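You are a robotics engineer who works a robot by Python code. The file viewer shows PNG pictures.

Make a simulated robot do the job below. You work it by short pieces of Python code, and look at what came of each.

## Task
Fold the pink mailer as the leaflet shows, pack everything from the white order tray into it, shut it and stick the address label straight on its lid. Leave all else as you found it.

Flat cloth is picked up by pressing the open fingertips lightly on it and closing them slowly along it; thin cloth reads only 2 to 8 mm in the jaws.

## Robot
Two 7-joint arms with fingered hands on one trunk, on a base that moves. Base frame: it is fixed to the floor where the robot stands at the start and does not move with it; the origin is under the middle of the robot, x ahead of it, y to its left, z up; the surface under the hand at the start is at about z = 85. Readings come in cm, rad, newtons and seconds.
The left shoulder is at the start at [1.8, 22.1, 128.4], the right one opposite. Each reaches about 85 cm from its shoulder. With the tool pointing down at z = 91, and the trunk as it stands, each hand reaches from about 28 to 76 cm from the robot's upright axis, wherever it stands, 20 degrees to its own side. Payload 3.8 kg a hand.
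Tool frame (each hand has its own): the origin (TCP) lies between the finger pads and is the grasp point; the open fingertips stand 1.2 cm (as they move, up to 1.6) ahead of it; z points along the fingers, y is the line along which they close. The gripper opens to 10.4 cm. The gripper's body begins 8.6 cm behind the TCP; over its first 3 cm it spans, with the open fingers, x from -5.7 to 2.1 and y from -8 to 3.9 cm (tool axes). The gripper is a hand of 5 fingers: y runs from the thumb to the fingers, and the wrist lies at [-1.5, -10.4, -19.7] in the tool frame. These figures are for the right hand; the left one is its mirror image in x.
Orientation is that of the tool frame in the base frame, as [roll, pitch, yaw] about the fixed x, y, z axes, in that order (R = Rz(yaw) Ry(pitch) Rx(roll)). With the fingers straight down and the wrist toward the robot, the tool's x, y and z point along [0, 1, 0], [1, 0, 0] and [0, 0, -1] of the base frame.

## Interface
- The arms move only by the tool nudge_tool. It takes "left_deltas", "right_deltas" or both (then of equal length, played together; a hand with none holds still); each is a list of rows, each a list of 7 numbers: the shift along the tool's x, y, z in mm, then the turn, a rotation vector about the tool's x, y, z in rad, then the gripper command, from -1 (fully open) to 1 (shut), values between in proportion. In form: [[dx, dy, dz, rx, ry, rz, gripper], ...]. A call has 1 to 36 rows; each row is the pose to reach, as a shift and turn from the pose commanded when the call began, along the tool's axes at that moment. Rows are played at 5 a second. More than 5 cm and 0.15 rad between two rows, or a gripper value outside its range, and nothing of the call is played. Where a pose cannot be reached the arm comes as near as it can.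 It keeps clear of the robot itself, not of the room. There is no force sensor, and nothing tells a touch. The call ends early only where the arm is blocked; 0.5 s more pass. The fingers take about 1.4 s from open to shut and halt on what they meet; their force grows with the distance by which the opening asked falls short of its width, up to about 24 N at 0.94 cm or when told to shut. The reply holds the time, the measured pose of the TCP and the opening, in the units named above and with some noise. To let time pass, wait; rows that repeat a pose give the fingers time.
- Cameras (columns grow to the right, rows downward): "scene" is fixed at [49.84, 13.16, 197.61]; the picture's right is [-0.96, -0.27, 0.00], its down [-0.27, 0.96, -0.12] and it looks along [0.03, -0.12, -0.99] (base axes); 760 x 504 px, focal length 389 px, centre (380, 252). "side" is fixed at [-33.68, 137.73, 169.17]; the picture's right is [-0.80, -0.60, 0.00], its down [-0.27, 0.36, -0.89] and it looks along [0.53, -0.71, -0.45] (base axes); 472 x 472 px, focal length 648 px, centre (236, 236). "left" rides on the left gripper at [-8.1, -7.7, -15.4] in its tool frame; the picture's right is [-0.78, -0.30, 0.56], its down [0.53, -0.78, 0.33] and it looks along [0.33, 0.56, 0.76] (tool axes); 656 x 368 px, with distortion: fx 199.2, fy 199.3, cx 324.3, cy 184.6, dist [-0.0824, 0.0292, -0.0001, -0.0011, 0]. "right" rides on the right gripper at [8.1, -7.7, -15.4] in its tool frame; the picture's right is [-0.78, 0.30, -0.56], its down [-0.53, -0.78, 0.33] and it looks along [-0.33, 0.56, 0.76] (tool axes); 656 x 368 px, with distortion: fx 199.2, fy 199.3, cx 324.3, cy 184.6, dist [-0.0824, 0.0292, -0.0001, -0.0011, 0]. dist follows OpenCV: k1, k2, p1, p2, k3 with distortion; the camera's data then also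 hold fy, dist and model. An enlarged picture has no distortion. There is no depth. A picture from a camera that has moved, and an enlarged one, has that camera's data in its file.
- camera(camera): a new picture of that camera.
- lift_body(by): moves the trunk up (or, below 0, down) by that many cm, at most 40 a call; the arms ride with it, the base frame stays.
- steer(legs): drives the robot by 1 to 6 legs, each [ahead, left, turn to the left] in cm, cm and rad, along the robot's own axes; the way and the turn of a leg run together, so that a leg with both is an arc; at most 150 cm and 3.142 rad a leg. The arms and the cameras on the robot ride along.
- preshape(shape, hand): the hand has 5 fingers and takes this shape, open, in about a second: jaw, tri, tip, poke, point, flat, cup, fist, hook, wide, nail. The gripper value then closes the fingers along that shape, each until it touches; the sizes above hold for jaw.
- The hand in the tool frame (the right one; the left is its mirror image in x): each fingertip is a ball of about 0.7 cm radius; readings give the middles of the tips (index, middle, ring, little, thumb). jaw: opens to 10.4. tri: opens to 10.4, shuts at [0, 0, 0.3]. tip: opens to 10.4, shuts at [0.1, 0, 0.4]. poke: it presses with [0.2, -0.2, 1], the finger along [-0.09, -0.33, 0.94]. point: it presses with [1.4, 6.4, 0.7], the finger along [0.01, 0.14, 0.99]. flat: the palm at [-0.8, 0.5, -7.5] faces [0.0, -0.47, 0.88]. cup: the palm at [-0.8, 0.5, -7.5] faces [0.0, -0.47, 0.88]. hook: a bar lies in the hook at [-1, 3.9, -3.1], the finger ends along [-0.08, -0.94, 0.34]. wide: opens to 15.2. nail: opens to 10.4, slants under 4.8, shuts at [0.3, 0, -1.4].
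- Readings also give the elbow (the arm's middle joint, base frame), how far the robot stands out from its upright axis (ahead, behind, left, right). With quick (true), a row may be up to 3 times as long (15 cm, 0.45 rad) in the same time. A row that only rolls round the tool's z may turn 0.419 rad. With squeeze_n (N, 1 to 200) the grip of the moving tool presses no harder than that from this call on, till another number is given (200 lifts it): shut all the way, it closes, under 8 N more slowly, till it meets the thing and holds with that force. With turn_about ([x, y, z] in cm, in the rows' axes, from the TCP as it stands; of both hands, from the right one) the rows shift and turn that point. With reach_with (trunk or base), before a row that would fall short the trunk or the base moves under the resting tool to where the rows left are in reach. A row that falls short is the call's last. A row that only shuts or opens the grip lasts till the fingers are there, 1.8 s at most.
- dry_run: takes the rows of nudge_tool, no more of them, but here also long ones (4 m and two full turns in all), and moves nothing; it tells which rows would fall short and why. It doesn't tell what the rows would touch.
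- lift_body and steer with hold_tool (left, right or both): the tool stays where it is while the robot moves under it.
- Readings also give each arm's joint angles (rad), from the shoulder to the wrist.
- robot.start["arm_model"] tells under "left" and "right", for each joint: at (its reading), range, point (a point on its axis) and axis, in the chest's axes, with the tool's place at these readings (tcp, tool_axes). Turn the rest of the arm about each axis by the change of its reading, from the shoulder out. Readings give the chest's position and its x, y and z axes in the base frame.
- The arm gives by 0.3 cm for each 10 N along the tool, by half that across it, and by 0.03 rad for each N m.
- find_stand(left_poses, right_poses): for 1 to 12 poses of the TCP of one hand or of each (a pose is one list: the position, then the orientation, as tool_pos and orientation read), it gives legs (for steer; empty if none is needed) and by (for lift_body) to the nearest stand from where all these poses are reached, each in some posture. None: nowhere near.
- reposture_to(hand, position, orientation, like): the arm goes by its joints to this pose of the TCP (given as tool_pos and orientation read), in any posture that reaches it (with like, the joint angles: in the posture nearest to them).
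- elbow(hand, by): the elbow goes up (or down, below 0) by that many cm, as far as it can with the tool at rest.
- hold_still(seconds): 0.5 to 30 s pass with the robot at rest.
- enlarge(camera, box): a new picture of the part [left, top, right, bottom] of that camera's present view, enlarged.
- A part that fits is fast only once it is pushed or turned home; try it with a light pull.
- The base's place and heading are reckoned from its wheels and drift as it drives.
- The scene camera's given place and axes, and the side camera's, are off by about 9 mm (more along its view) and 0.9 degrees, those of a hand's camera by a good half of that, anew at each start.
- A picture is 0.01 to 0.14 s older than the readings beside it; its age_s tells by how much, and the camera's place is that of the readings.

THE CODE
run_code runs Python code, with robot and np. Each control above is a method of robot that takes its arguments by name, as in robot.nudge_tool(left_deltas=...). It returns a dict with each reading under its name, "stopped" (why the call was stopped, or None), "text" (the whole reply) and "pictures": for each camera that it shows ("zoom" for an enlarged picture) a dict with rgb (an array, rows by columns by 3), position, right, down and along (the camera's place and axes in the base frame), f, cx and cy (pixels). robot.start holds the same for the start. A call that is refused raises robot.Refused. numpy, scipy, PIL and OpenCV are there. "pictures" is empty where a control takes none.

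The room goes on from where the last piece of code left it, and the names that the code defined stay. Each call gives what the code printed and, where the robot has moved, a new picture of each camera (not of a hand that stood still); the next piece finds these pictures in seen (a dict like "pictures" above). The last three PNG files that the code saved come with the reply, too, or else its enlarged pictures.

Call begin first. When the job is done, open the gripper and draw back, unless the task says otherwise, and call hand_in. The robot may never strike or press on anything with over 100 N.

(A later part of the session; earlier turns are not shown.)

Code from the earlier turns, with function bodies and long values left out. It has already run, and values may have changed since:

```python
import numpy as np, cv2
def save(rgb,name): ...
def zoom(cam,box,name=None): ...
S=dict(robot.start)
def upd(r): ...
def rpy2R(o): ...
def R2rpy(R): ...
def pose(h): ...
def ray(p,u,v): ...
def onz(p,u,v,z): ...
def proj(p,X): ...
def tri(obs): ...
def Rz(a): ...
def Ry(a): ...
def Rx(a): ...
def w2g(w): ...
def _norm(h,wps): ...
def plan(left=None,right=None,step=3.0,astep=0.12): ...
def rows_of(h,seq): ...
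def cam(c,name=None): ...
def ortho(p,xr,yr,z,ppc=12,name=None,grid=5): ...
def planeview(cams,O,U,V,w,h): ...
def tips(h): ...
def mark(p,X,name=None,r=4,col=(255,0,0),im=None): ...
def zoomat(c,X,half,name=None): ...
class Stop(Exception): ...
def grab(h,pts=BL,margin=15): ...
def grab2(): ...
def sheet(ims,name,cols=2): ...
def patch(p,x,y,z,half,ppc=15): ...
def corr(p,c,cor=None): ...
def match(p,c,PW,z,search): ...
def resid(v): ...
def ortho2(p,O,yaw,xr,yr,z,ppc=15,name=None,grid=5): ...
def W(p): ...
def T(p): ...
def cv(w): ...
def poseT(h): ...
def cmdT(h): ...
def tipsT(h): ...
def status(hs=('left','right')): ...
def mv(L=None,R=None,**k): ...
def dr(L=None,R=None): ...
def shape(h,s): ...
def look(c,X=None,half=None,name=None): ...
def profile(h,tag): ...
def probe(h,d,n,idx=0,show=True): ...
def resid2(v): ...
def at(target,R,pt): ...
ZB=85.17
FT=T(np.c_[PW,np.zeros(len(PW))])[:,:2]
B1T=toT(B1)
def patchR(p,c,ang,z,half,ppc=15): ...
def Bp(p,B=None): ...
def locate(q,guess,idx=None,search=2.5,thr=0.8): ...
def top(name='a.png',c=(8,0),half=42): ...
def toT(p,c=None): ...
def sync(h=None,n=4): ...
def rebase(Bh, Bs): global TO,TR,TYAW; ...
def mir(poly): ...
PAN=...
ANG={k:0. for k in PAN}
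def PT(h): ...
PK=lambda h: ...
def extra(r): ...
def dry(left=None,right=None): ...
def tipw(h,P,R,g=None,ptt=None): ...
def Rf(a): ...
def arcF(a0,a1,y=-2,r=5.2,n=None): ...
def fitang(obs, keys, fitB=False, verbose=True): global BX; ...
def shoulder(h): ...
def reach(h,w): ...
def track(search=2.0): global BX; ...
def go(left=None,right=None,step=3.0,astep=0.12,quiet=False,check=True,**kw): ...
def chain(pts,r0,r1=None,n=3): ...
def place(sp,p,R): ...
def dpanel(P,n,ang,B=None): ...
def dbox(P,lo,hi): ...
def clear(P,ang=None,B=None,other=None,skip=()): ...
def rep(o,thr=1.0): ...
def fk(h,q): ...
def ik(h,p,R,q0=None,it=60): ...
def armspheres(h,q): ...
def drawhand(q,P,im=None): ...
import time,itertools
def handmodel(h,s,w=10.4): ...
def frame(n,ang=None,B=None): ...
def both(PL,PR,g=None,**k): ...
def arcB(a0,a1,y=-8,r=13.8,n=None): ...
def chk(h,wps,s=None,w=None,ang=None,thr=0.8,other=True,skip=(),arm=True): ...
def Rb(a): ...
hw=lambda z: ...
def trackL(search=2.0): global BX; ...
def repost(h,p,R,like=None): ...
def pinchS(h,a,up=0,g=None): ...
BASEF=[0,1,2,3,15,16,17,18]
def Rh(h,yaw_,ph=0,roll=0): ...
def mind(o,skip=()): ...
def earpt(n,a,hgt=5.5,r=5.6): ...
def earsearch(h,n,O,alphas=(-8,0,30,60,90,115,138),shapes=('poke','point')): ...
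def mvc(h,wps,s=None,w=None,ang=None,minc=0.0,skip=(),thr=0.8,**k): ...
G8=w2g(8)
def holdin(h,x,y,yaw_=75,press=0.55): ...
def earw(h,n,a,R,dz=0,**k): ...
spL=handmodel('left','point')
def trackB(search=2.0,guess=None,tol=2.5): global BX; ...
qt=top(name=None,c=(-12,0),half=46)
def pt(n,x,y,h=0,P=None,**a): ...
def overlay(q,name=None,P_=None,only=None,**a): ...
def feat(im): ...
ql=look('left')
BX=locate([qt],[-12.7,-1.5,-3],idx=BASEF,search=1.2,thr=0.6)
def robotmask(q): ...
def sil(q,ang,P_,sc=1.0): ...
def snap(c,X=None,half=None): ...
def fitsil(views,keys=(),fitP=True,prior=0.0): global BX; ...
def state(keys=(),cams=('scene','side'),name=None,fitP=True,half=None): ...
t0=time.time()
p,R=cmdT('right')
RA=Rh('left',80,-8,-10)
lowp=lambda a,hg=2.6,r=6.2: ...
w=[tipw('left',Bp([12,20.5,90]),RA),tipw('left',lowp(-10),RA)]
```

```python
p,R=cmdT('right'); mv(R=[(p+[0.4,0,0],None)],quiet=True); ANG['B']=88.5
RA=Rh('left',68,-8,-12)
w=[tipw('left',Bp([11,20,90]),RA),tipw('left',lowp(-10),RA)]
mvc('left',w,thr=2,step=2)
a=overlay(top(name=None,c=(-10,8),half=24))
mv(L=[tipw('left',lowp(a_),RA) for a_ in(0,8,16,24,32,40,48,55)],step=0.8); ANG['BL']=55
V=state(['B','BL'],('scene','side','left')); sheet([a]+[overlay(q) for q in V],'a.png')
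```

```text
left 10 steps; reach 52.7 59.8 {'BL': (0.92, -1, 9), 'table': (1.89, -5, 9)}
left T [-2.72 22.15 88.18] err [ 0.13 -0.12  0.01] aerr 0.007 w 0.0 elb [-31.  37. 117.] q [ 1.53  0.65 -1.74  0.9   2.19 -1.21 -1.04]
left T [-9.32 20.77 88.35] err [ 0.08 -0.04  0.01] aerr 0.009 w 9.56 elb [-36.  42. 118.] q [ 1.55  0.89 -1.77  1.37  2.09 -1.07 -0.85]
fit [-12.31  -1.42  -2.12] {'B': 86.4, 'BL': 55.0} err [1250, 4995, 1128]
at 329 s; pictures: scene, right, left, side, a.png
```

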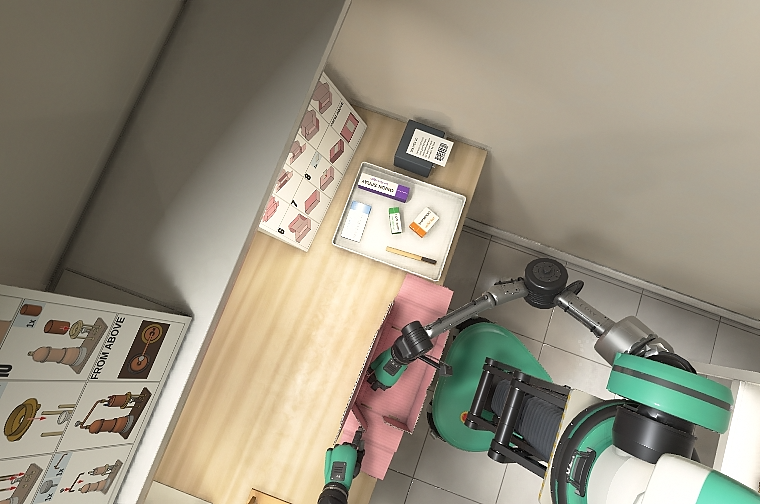

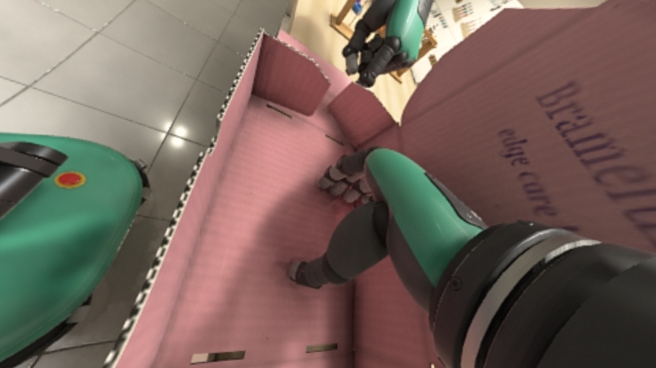

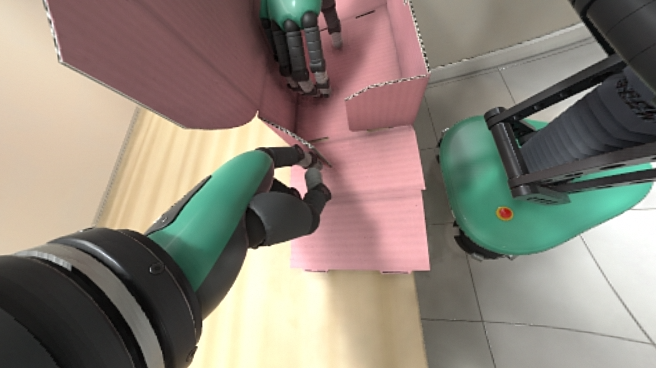

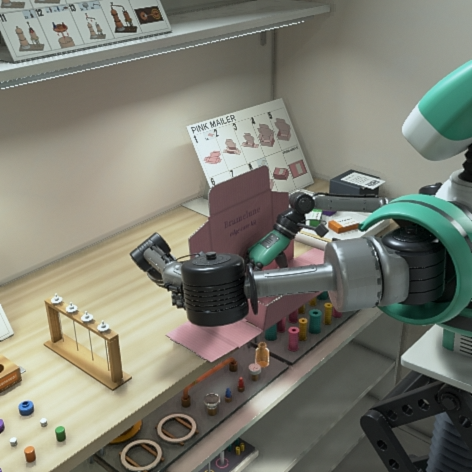

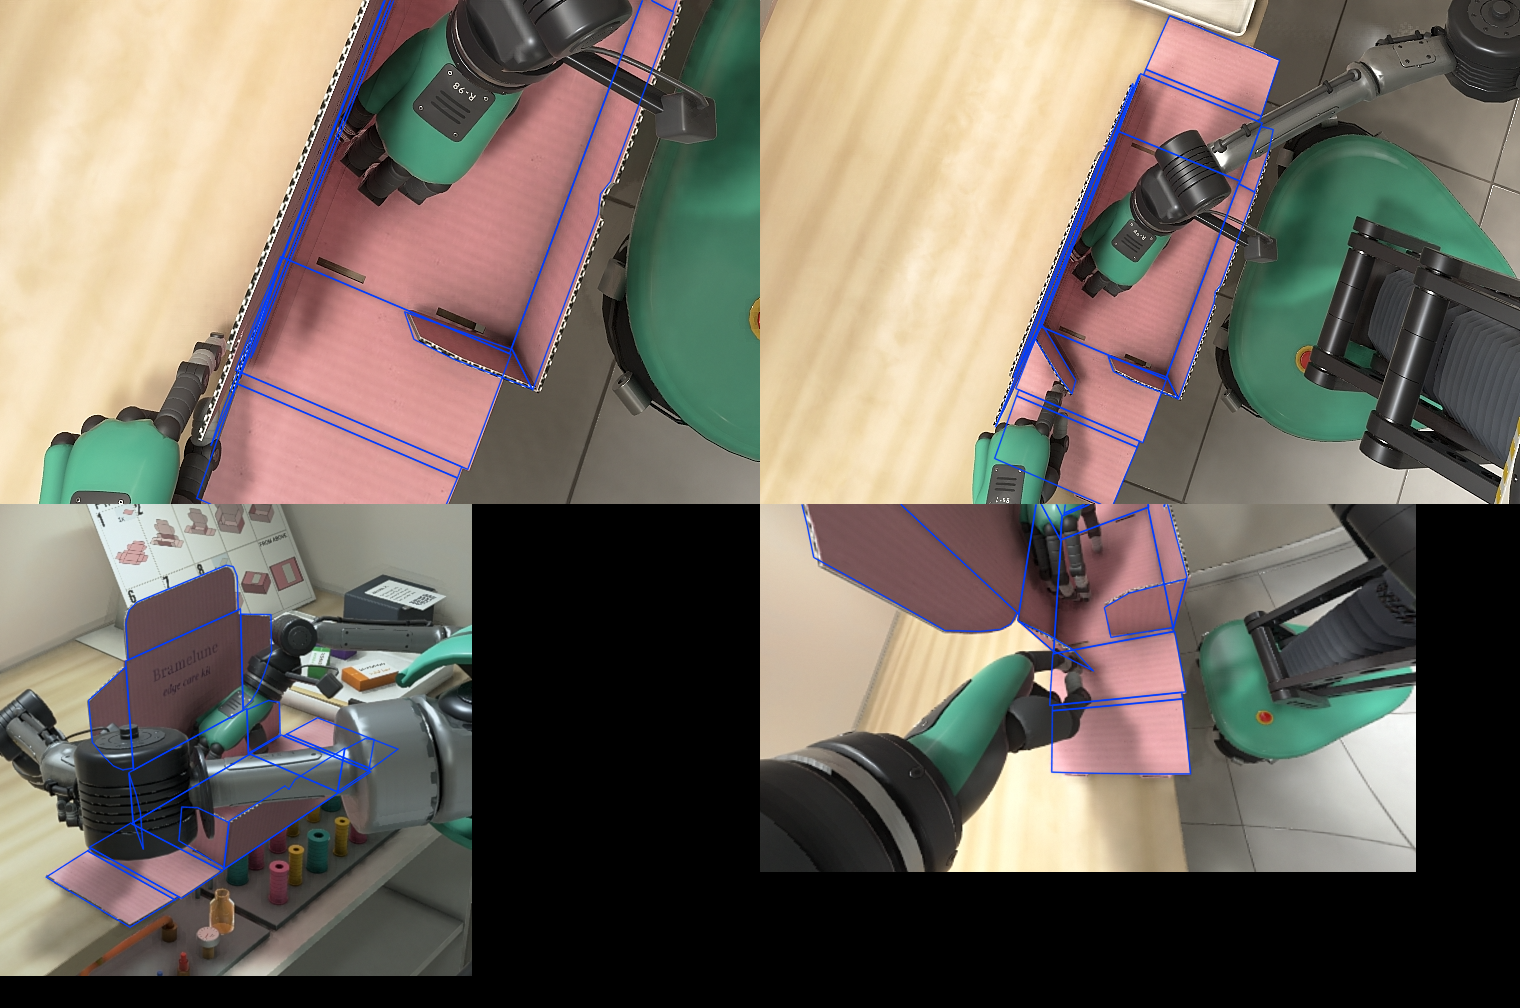

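```python
ANG['B']=87
def ear2(h,n,a):
    sy=1 if h=='left' else -1
    t=np.clip((a-55)/30,0,1); R=Rh(h,68-36*t,-8-2*t,-12-3*t)
    return tipw(h,pt(n,7.7+2.6+2.8*t,sy*(11.6+6.2-0.6*t),-0.85,**{n:a}),R)
O=place(handmodel('right','jaw',8),*poseT('right'))
for a in(55,65,75,85,100,120,136):
    w=ear2('left','BL',a); print(a,rep(clear(place(spL,w[0],w[1]),{'BL':a},other=O),1.0),round(dpanel(O,'BL',{**ANG,'BL':a}).min(),2))
```

```text
55 {'BL': (0.03, -5)} 7.47
65 {'BL': (0.02, -5)} 7.47
75 {'BL': (0.02, -5)} 7.31
85 {'BL': (0.02, -5)} 6.89
100 {'BL': (0.03, -5)} 5.77
120 {'BL': (0.05, -5)} 3.31
136 {'BL': (0.06, -5)} 1.64
at 329 s; pictures: none, as the robot has not moved
```

```python
mv(L=[ear2('left','BL',a) for a in(62,70,78,86,94,102,110,118,125,131,137)],step=0.9); ANG['BL']=137
a=overlay(top(name=None,c=(-10,6),half=24))
mv(L=[ear2('left','BL',a) for a in(128,118,108,98,88,78,68)],step=1.2); ANG['BL']=90
V=state(['B','F'],('scene','side','left')); sheet([a,overlay(top(name=None,c=(-10,6),half=24)),overlay(V[2]),overlay(look('right'))],'a.png')
```

```text
left T [-13.17  11.33  91.44] err [-0.09  0.12  0.03] aerr 0.005 w 0.0 elb [-36.  43. 121.] q [ 1.74  0.94 -1.94  1.84  1.62 -0.76  0.38]
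left T [-11.8   19.2   89.78] err [-0.05  0.11  0.01] aerr 0.005 w 0.0 elb [-38.  45. 119.] q [ 1.65  1.   -1.85  1.62  1.98 -0.9  -0.43]
fit [-12.3   -1.52  -2.07] {'B': 85.8, 'F': 83.5} err [1431, 4799, 1539]
at 335 s; pictures: scene, left, side, a.png
```

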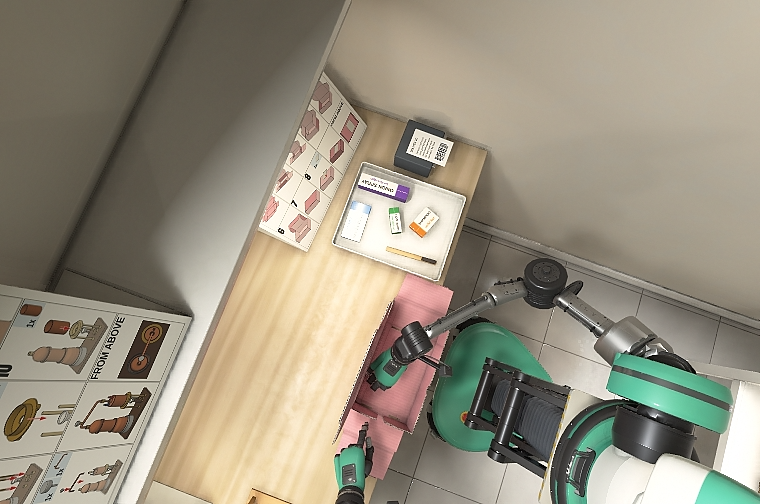

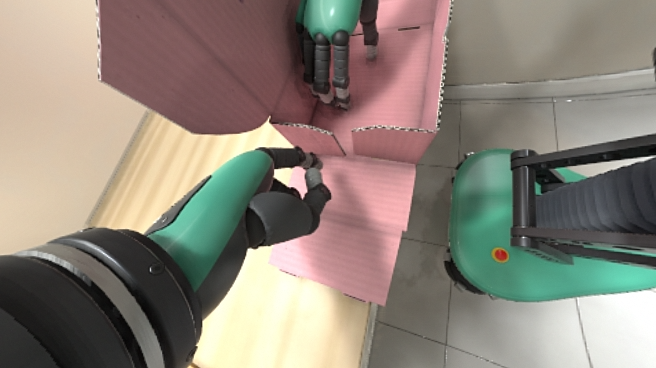

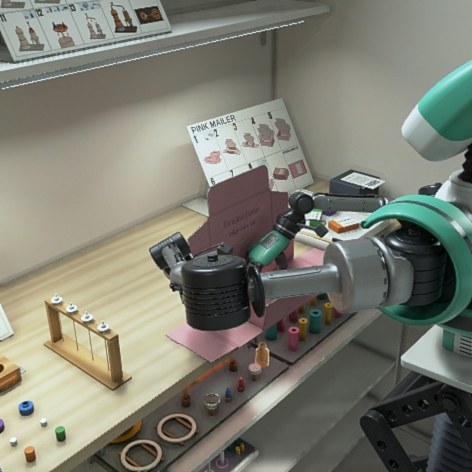

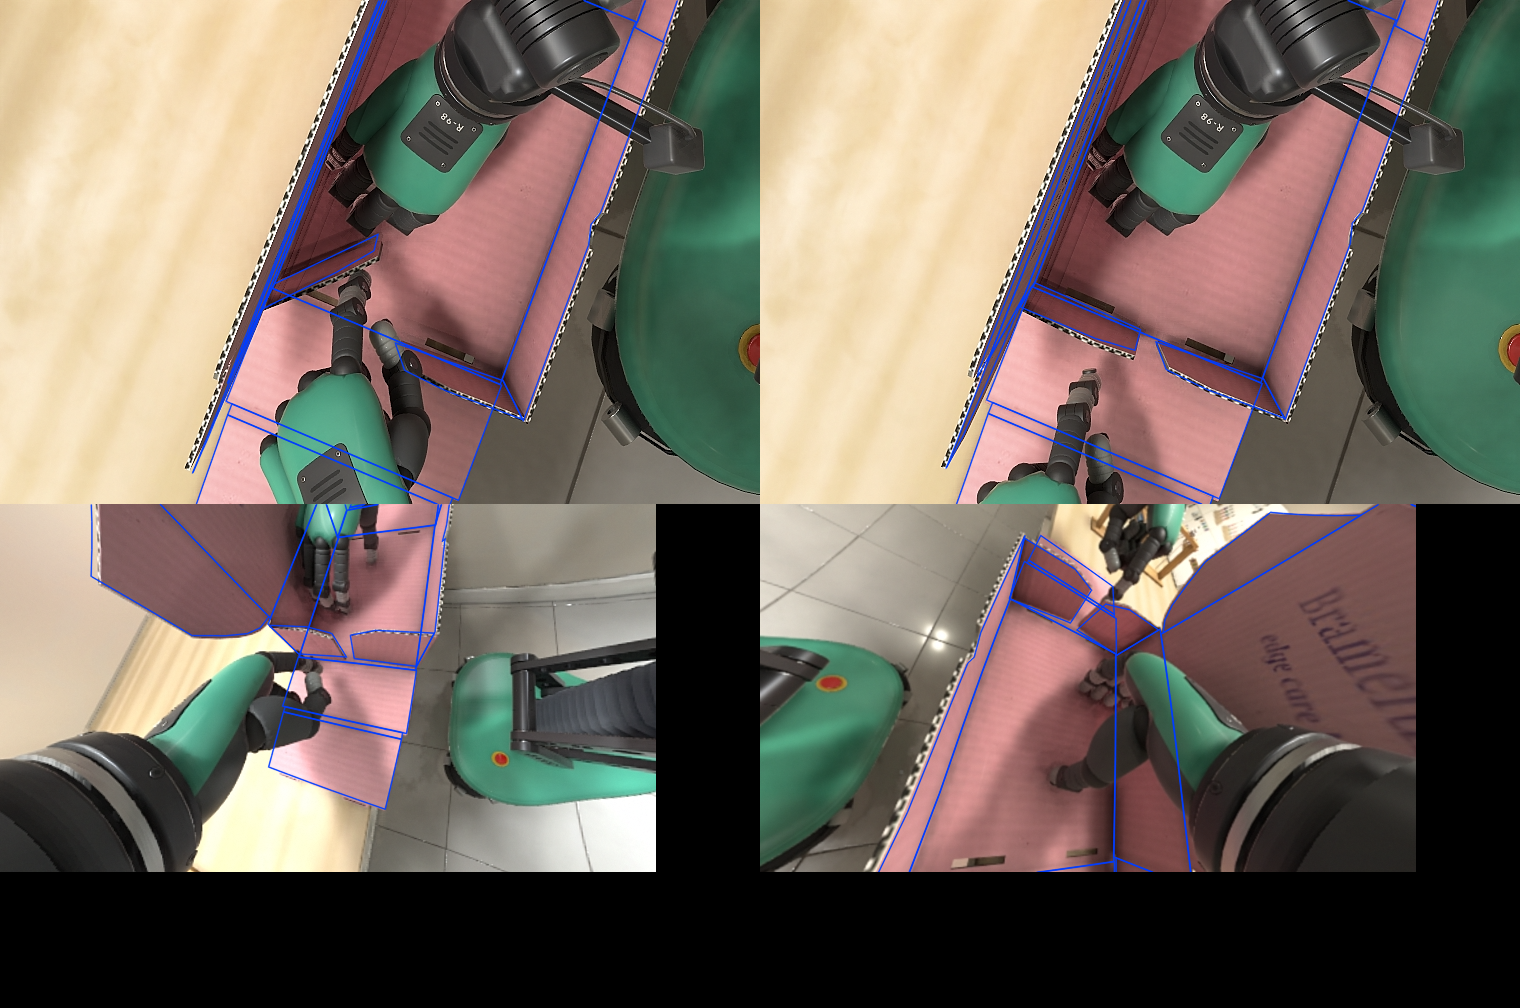

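```python
ANG.update(BL=88,FL=88)
p,R=cmdT('right')
mvc('right',[(p+[-0.8,0,1.5],R),(p+[-2.5,0,13],R),(Bp([-8,-22,103]),Rh('right',70,10))],minc=-0.5,quiet=True)
shape('right','point')
mvc('left',[tipw('left',Bp([1,17,99]),Rh('left',55,-3,-5)),(Bp([-3,12,102]),Rh('left',70))],quiet=True)
shape('left','jaw'); sync()
V=state(['B','F'],('scene','side','right'))
mvc('left',[(Bp([-1,2.5,101]),Rh('left',75),G8)],w=8,quiet=True)
holdin('left',0,1.5,press=0.1)
mv(L=[(Bp([1.8,1.5,86.15]),Rh('left',75)),(Bp([1.8,1.5,85.7]),Rh('left',75))],step=0.6)
V=state(['B','F'],('scene','side','right'),'a.png')
```

```text
right 19 steps; reach 35.4 47.5 {'B': (0.58, -2, 0)}
left 11 steps; reach 39.9 45.8 {}
fit [-12.41  -1.34  -2.23] {'B': 85.5, 'F': 84.8} err [1272, 6114, 1304]
left 5 steps; reach 40.5 43.6 {}
left 8 steps; reach 44.1 46.8 {'base': (0.63, -4, 7)}
left T [-12.39   0.16  86.53] err [-0.04  0.01  0.33] aerr 0.002 w 7.97 elb [-31.  36. 117.] q [ 1.57  0.62 -1.86  1.63  1.77 -0.63 -0.47]
[86.15 86.17 86.42 88.06 86.3 ]
left T [-10.71   0.07  86.36] err [-0.16 -0.02  0.66] aerr 0.006 w 7.88 elb [-31.  35. 116.] q [ 1.53  0.58 -1.82  1.54  1.81 -0.66 -0.55]
fit [-12.4   -1.38  -2.25] {'B': 85.5, 'F': 84.7} err [1215, 6667, 1287]
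at 351 s; pictures: scene, right, left, side, a.png
```

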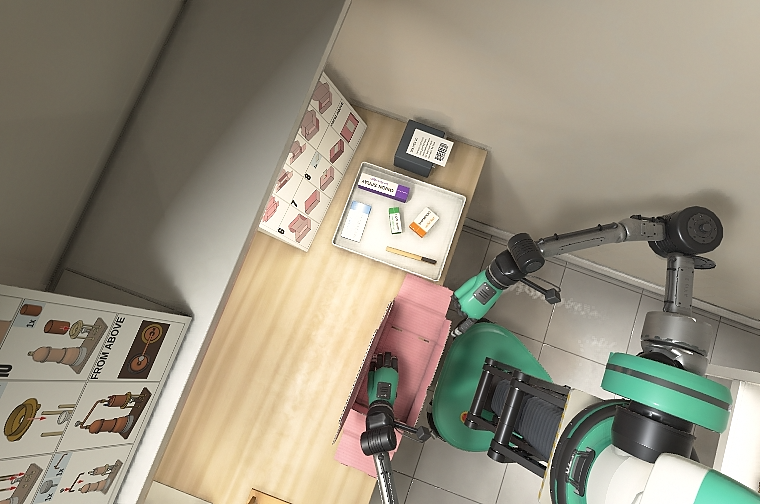

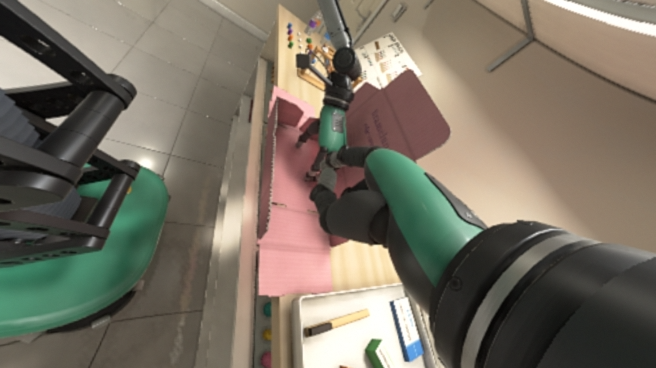

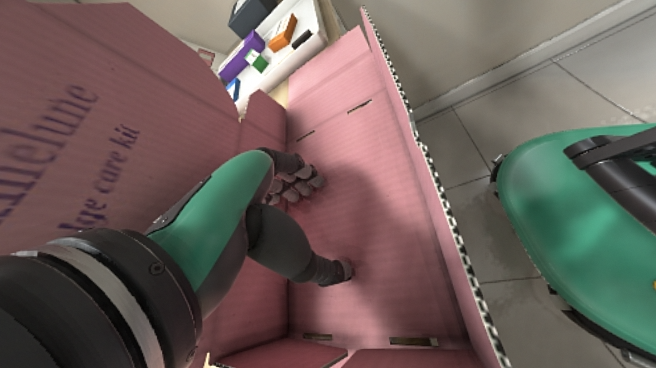

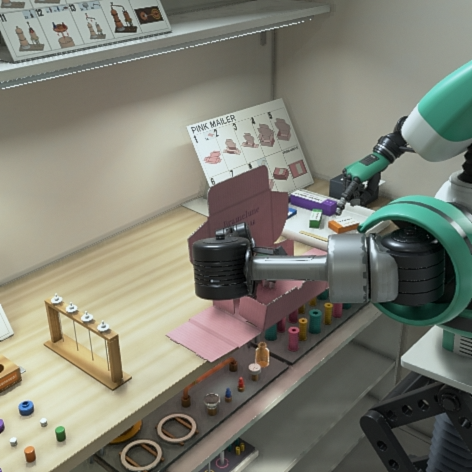

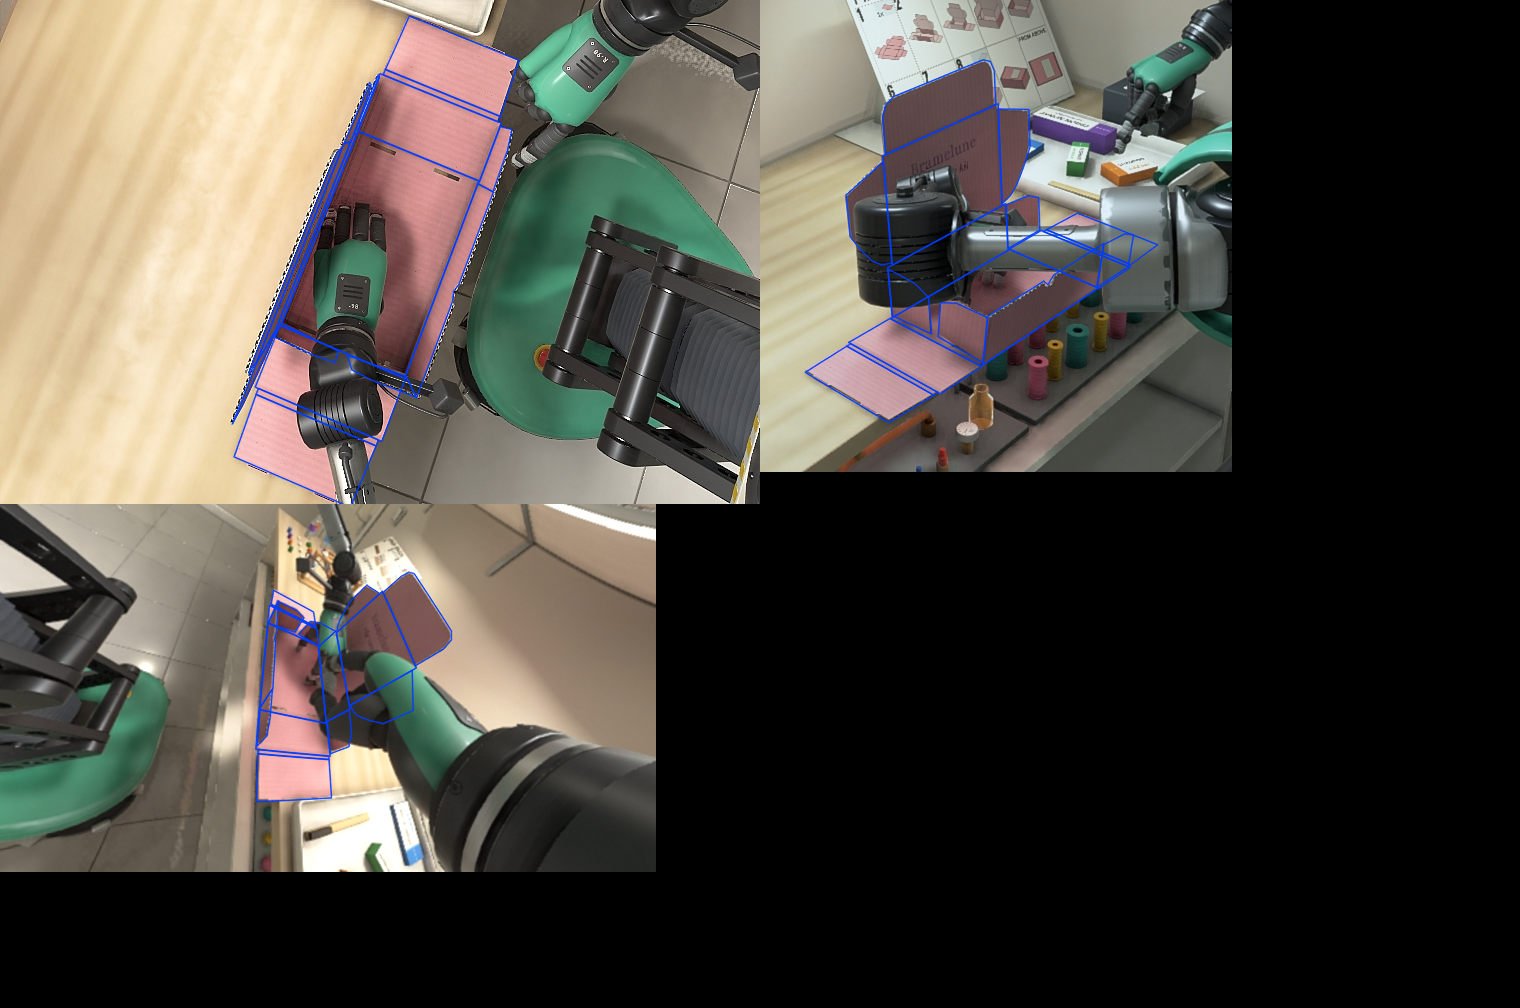

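```python
RE=Rh('right',70,15,0)
mvc('right',[earw('right','FR',-12,RE,8),earw('right','FR',-12,RE)],thr=1.5)
O=place(handmodel('left','jaw',8),*poseT('left')); spR=handmodel('right','point')
for a in(0,45,90,115,137):
    w=earw('right','FR',a,RE); print(a,rep(clear(place(spR,w[0],w[1]),{'FR':a},other=O),1.0))
mv(R=[earw('right','FR',a,RE) for a in range(0,71,10)],step=1.0); ANG['FR']=70
V=state(['F'],('scene','side','left')); sheet([overlay(V[0]),overlay(V[2])],'a.png')
```

```text
right 8 steps; reach 33.8 36.4 {'FR': (1.16, -40, 7)}
right T [-24.48 -24.09  88.55] err [-0.14  0.04 -0.08] aerr 0.008 w 9.61 elb [-55. -51. 120.] q [ 0.4   1.6  -0.82  2.09  2.37 -0.58 -1.39]
0 {'FR': (0.02, -40)}
45 {'FR': (0.04, -5)}
90 {'FR': (0.04, -5)}
115 {'FR': (0.02, -5)}
137 {'FR': (0.01, -5)}
right T [-17.34 -21.97  89.23] err [-0.03 -0.15 -0.03] aerr 0.007 w 0.0 elb [-51. -50. 113.] q [ 0.57  1.29 -0.79  1.89  2.02 -0.78 -1.08]
fit [-12.31  -1.48  -1.99] {'F': 91.9} err [1289, 6671, 4471]
at 355 s; pictures: scene, right, left, side, a.png
```

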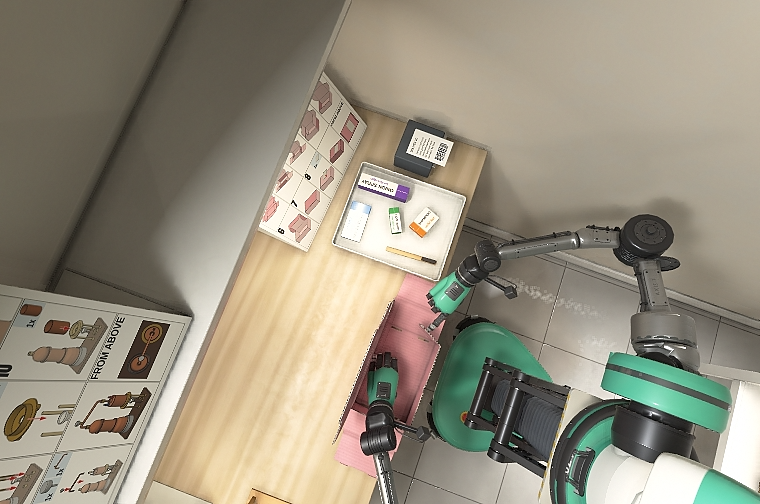

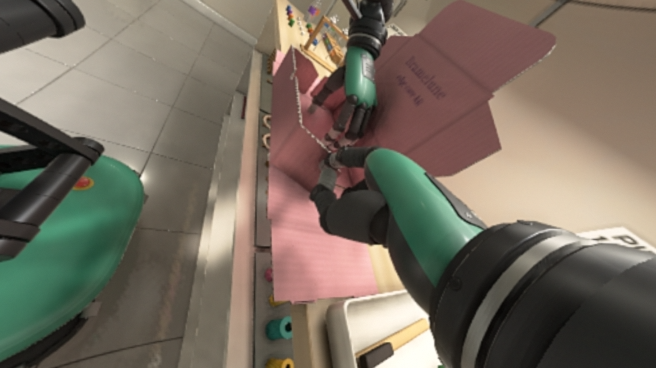

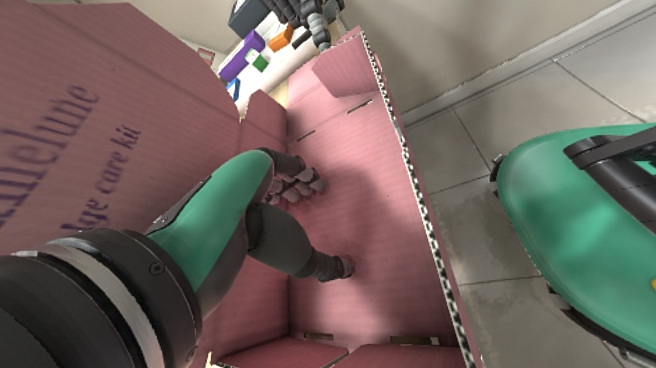

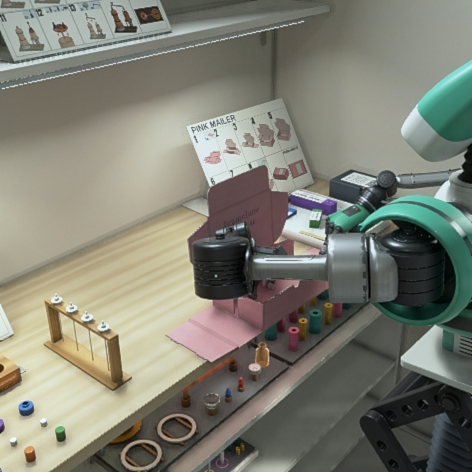

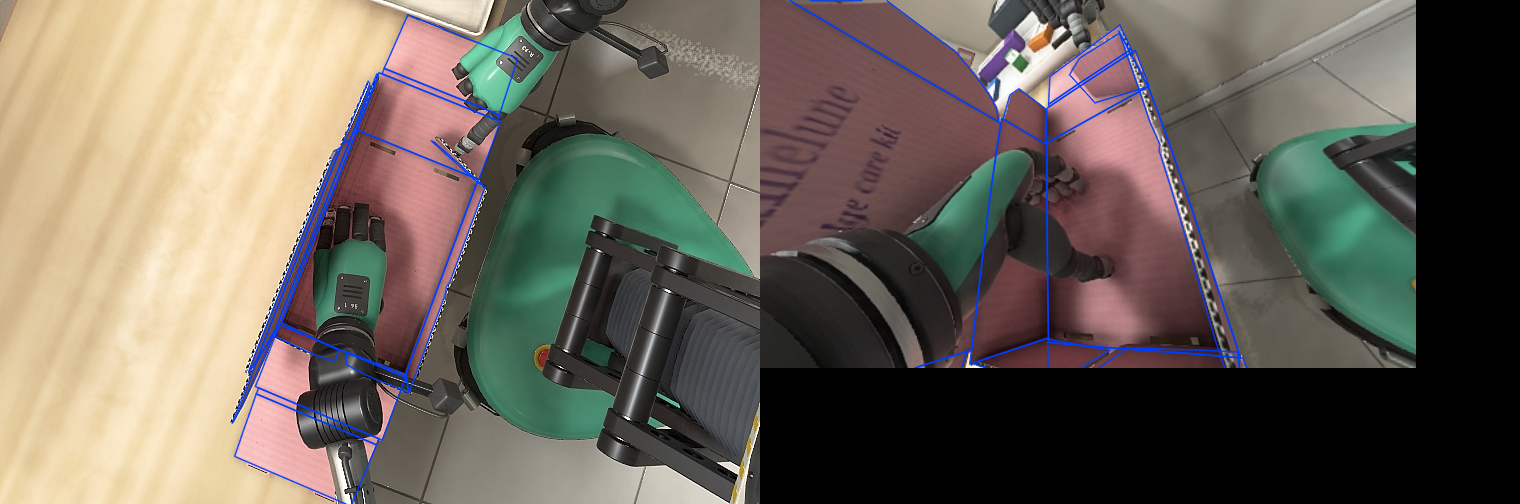

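```python
ANG['F']=85
mv(R=[earw('right','FR',a,RE) for a in (80,90,100,110,120,129,137)],step=1.0); ANG['FR']=137
a=overlay(top(name=None,c=(-12,-8),half=24))
mv(R=[earw('right','FR',a_,RE) for a_ in range(127,64,-10)],step=1.3); ANG['FR']=88
b=overlay(top(name=None,c=(-12,-8),half=24))
RA=Rh('right',68,-8,-12)
lowR=lambda a: pt('BR',7.7+2.6,-11.6-6.2,-0.85,BR=a)
w=[earw('right','FR',65,RE,4),tipw('right',Bp([2,-21.5,94]),RA),tipw('right',Bp([7,-21.2,91]),RA),tipw('right',Bp([10.2,-20.5,89.5]),RA),tipw('right',lowR(-10),RA)]
mvc('right',w,thr=2,step=2); c=overlay(top(name=None,c=(-10,-8),half=24)); sheet([a,b,c],'a.png')
```

```text
right T [-17.52 -15.83  89.14] err [-0.09 -0.14 -0.06] aerr 0.008 w 0.0 elb [-49. -48. 110.] q [ 0.66  1.18 -0.89  1.97  1.8  -0.72 -0.84]
right T [-17.18 -22.16  89.26] err [0.09 0.03 0.03] aerr 0.005 w 9.61 elb [-51. -50. 112.] q [ 0.57  1.28 -0.79  1.88  2.03 -0.78 -1.1 ]
right 14 steps; reach 40.0 58.2 {'BR': (0.71, -1, 13), 'table': (1.78, -5, 13)}
right T [ -4.54 -25.81  88.1 ] err [ 0.01 -0.01  0.03] aerr 0.005 w 9.61 elb [-36. -38. 110.] q [ 1.14  0.66 -0.97  0.99  1.62 -1.42 -0.93]
at 362 s; pictures: scene, right, left, side, a.png
```

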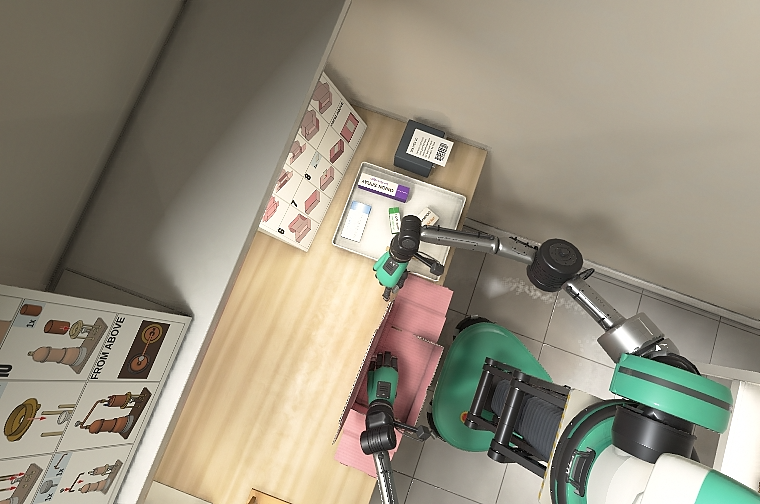

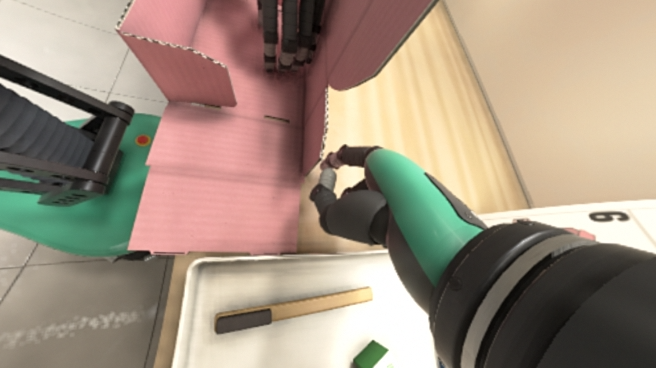

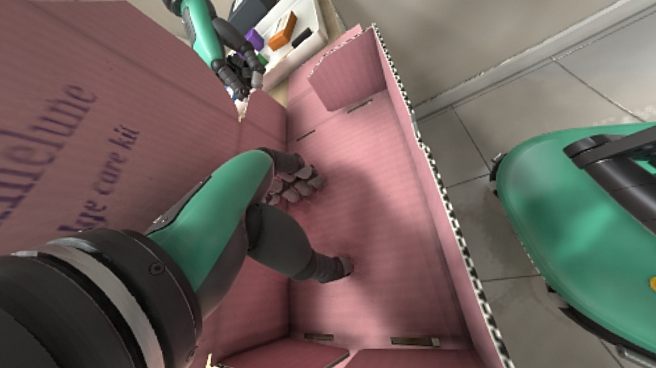

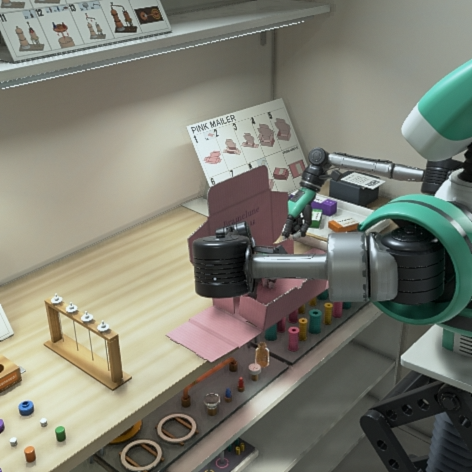

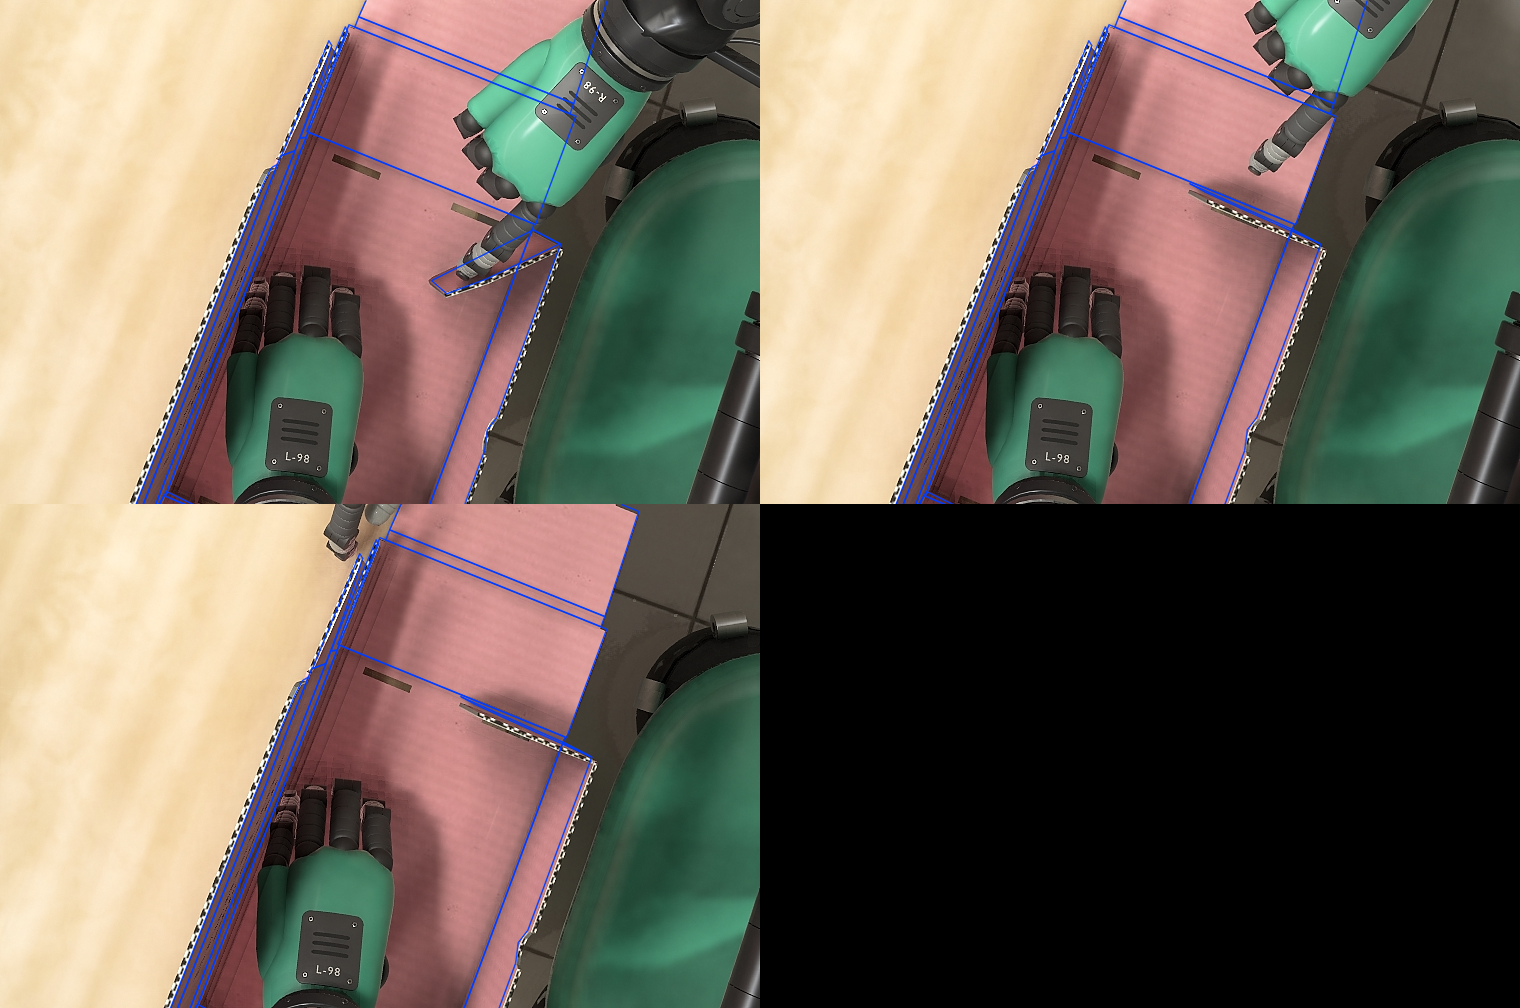

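```python
ANG.update(FR=91,B=88)
mv(R=[tipw('right',lowR(a_),RA) for a_ in(0,8,16,24,32,40,48,55)],step=0.8); ANG['BR']=55
B_old=BX.copy(); V=state(['B'],('scene','side','right')); a=overlay(top(name=None,c=(-10,-8),half=24))
if np.abs(BX-B_old).max()<0.8:
    ANG['B']=87
    mv(R=[ear2('right','BR',a_) for a_ in(62,70,78,86,94,102,110,118,125,131,137)],step=0.9); ANG['BR']=137
    b=overlay(top(name=None,c=(-10,-8),half=24))
    mv(R=[ear2('right','BR',a_) for a_ in(128,118,108,98,88,78,68)],step=1.2); ANG['BR']=90
    V=state(['B','F'],('scene','side','right')); sheet([a,b,overlay(top(name=None,c=(-10,-8),half=24)),overlay(V[2])],'a.png')
```

```text
right T [-11.01 -23.86  88.17] err [ 0.07  0.   -0.21] aerr 0.004 w 9.61 elb [-40. -44. 109.] q [ 0.98  0.88 -0.93  1.44  1.63 -1.34 -0.72]
fit [-12.45  -1.2   -2.  ] {'B': 89.2} err [1244, 6483, 888]
right T [-14.13 -13.93  91.3 ] err [ 0.01 -0.2  -0.11] aerr 0.008 w 9.61 elb [-42. -44. 109.] q [ 0.94  0.94 -0.98  1.89  1.26 -1.16  0.36]
right T [-13.44 -21.74  89.64] err [-0.08 -0.05 -0.13] aerr 0.005 w 9.61 elb [-43. -46. 110.] q [ 0.93  1.   -0.94  1.67  1.57 -1.2  -0.32]
fit [-12.4   -1.23  -2.  ] {'B': 88.5, 'F': 84.7} err [1009, 6510, 823]
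at 372 s; pictures: scene, right, side, a.png
```

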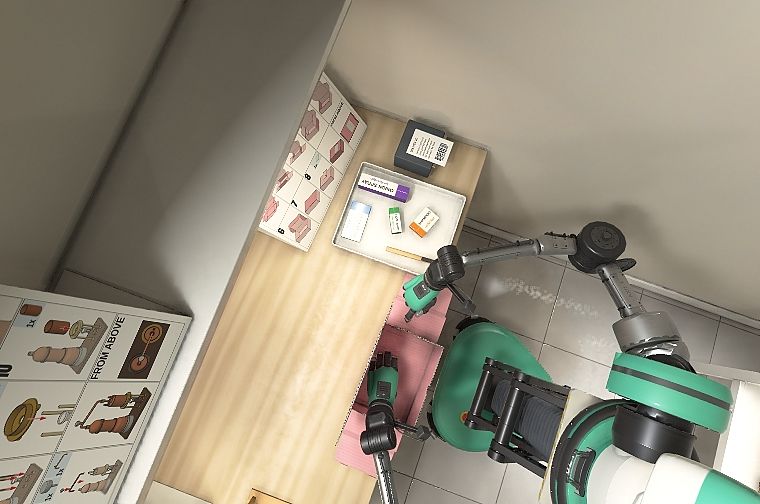

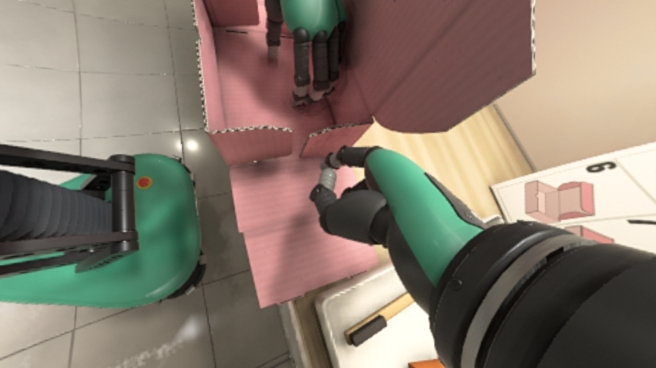

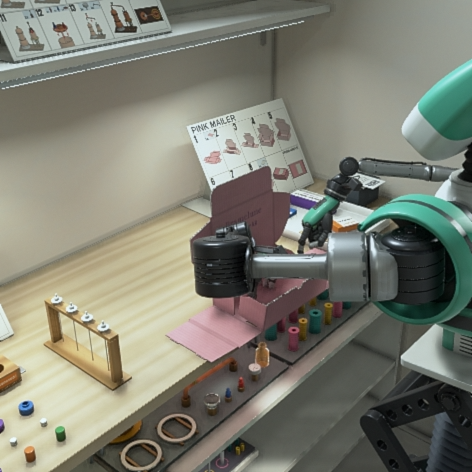

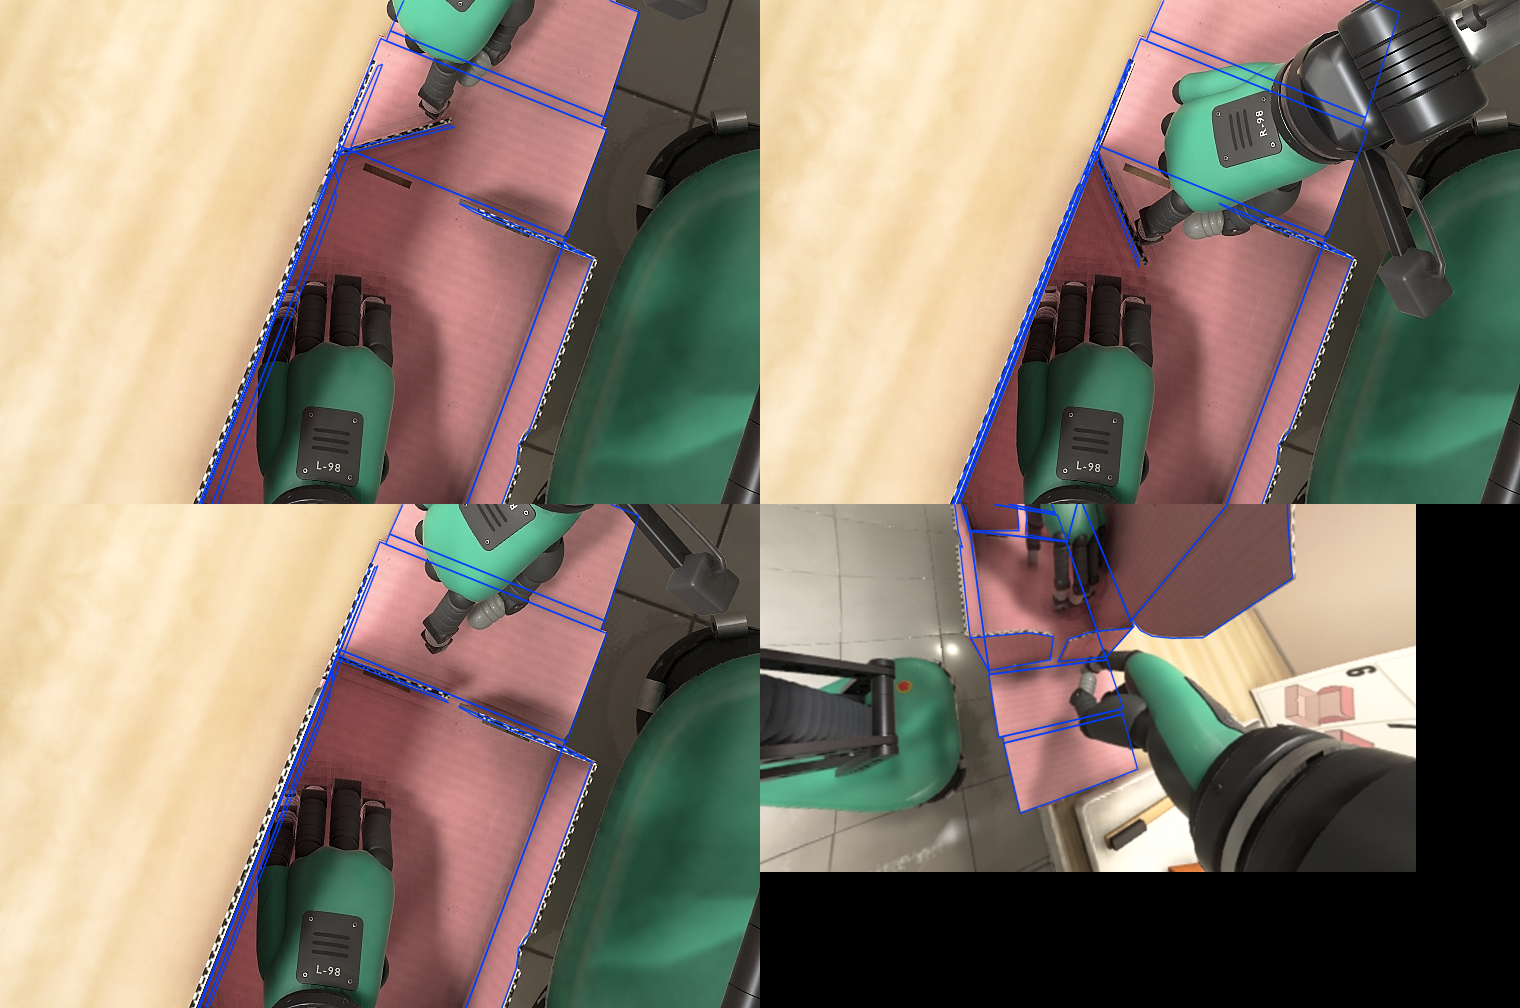

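```python
ANG.update(BR=90,FR=90)
p,R=cmdT('left'); mv(L=[(p+[-0.3,0,1.3],None),(Bp([1.5,4.2,87]),Rh('left',75)),(Bp([1.5,4.2,86.1]),Rh('left',75)),(Bp([2.1,4.2,86.1]),Rh('left',75)),(Bp([2.1,4.2,85.7]),Rh('left',75))],step=0.8)
V=state(['B','F'],('scene','side','right'))
KEY=np.array([# SR, top, x, yaw, phi
[0,0,-6.1,25,60],[8,3,-6.1,27,58],[20,6,-5.8,35,54],[40,9,-4.5,55,48],[60,12,-3.5,68,44],[80,14,-3,72,40],[91,17,-3,72,36],[91,30,-3,72,28],[91,42,-3,72,18],[91,52,-3,72,8]],float)
def sideS(h,t,r2=5.3):
    k=np.array([np.interp(t,np.arange(len(KEY)),KEY[:,j]) for j in range(5)]); s='R' if h=='right' else 'L'; sy=-1 if h=='right' else 1
    A_={'S'+s:k[0],'T'+s:k[1],'I'+s:k[1]}
    return tipw(h,pt('I'+s,k[2],sy*(19.95+r2),-0.88,**A_),Rh(h,k[3],k[4])),A_
O=place(handmodel('left','jaw',8),*poseT('left'))
for t in np.arange(0,9.1,1):
    w,A_=sideS('right',t); print(t,reach('right',w),rep(clear(place(spR,w[0],w[1]),A_,other=O),0.9),round(dpanel(O,'IR',{**ANG,**A_}).min(),1))
w0=sideS('right',0)[0]
app=[tipw('right',Bp([-2,-19,96]),Rh('right',50,10)),tipw('right',Bp([-11,-24,93]),Rh('right',45,40)),tipw('right',Bp([-11,-26,83.6]),Rh('right',28,60)),(w0[0]+[0,0,-0.5],w0[1])]
chk('right',app); dr(R=app+[sideS('right',t)[0] for t in range(10)])
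```

```text
left T [-10.28   2.71  86.42] err [-0.13 -0.18  0.72] aerr 0.015 w 7.62 elb [-32.  37. 116.] q [ 1.52  0.65 -1.81  1.56  1.85 -0.67 -0.64]
fit [-12.23  -1.21  -2.15] {'B': 88.5, 'F': 83.8} err [1222, 6077, 823]
0.0 [46.8] {'IR': (-0.09, -41)} 18.4
1.0 [44.3] {'IR': (0.02, -40)} 18.2
2.0 [42.] {'IR': (0.1, -5)} 17.7
3.0 [43.1] {'IR': (0.07, -5)} 16.2
4.0 [44.1] {'IR': (0.03, -5)} 14.1
5.0 [42.9] {'IR': (0.0, -5)} 11.6
6.0 [41.4] {'IR': (-0.02, -5)} 8.9
7.0 [40.2] {'IR': (-0.04, -5)} 5.9
8.0 [39.6] {'IR': (-0.05, -5)} 3.6
9.0 [39.6] {'TR': (0.79, -8), 'IR': (-0.06, -5)} 2.7
right 20 steps; reach 33.6 47.2 {'IR': (0.38, -41, 19)}
18 rows: ['every row is in reach']
at 375 s; pictures: scene, left, side, 766_zoom.png, 768_zoom.png
```

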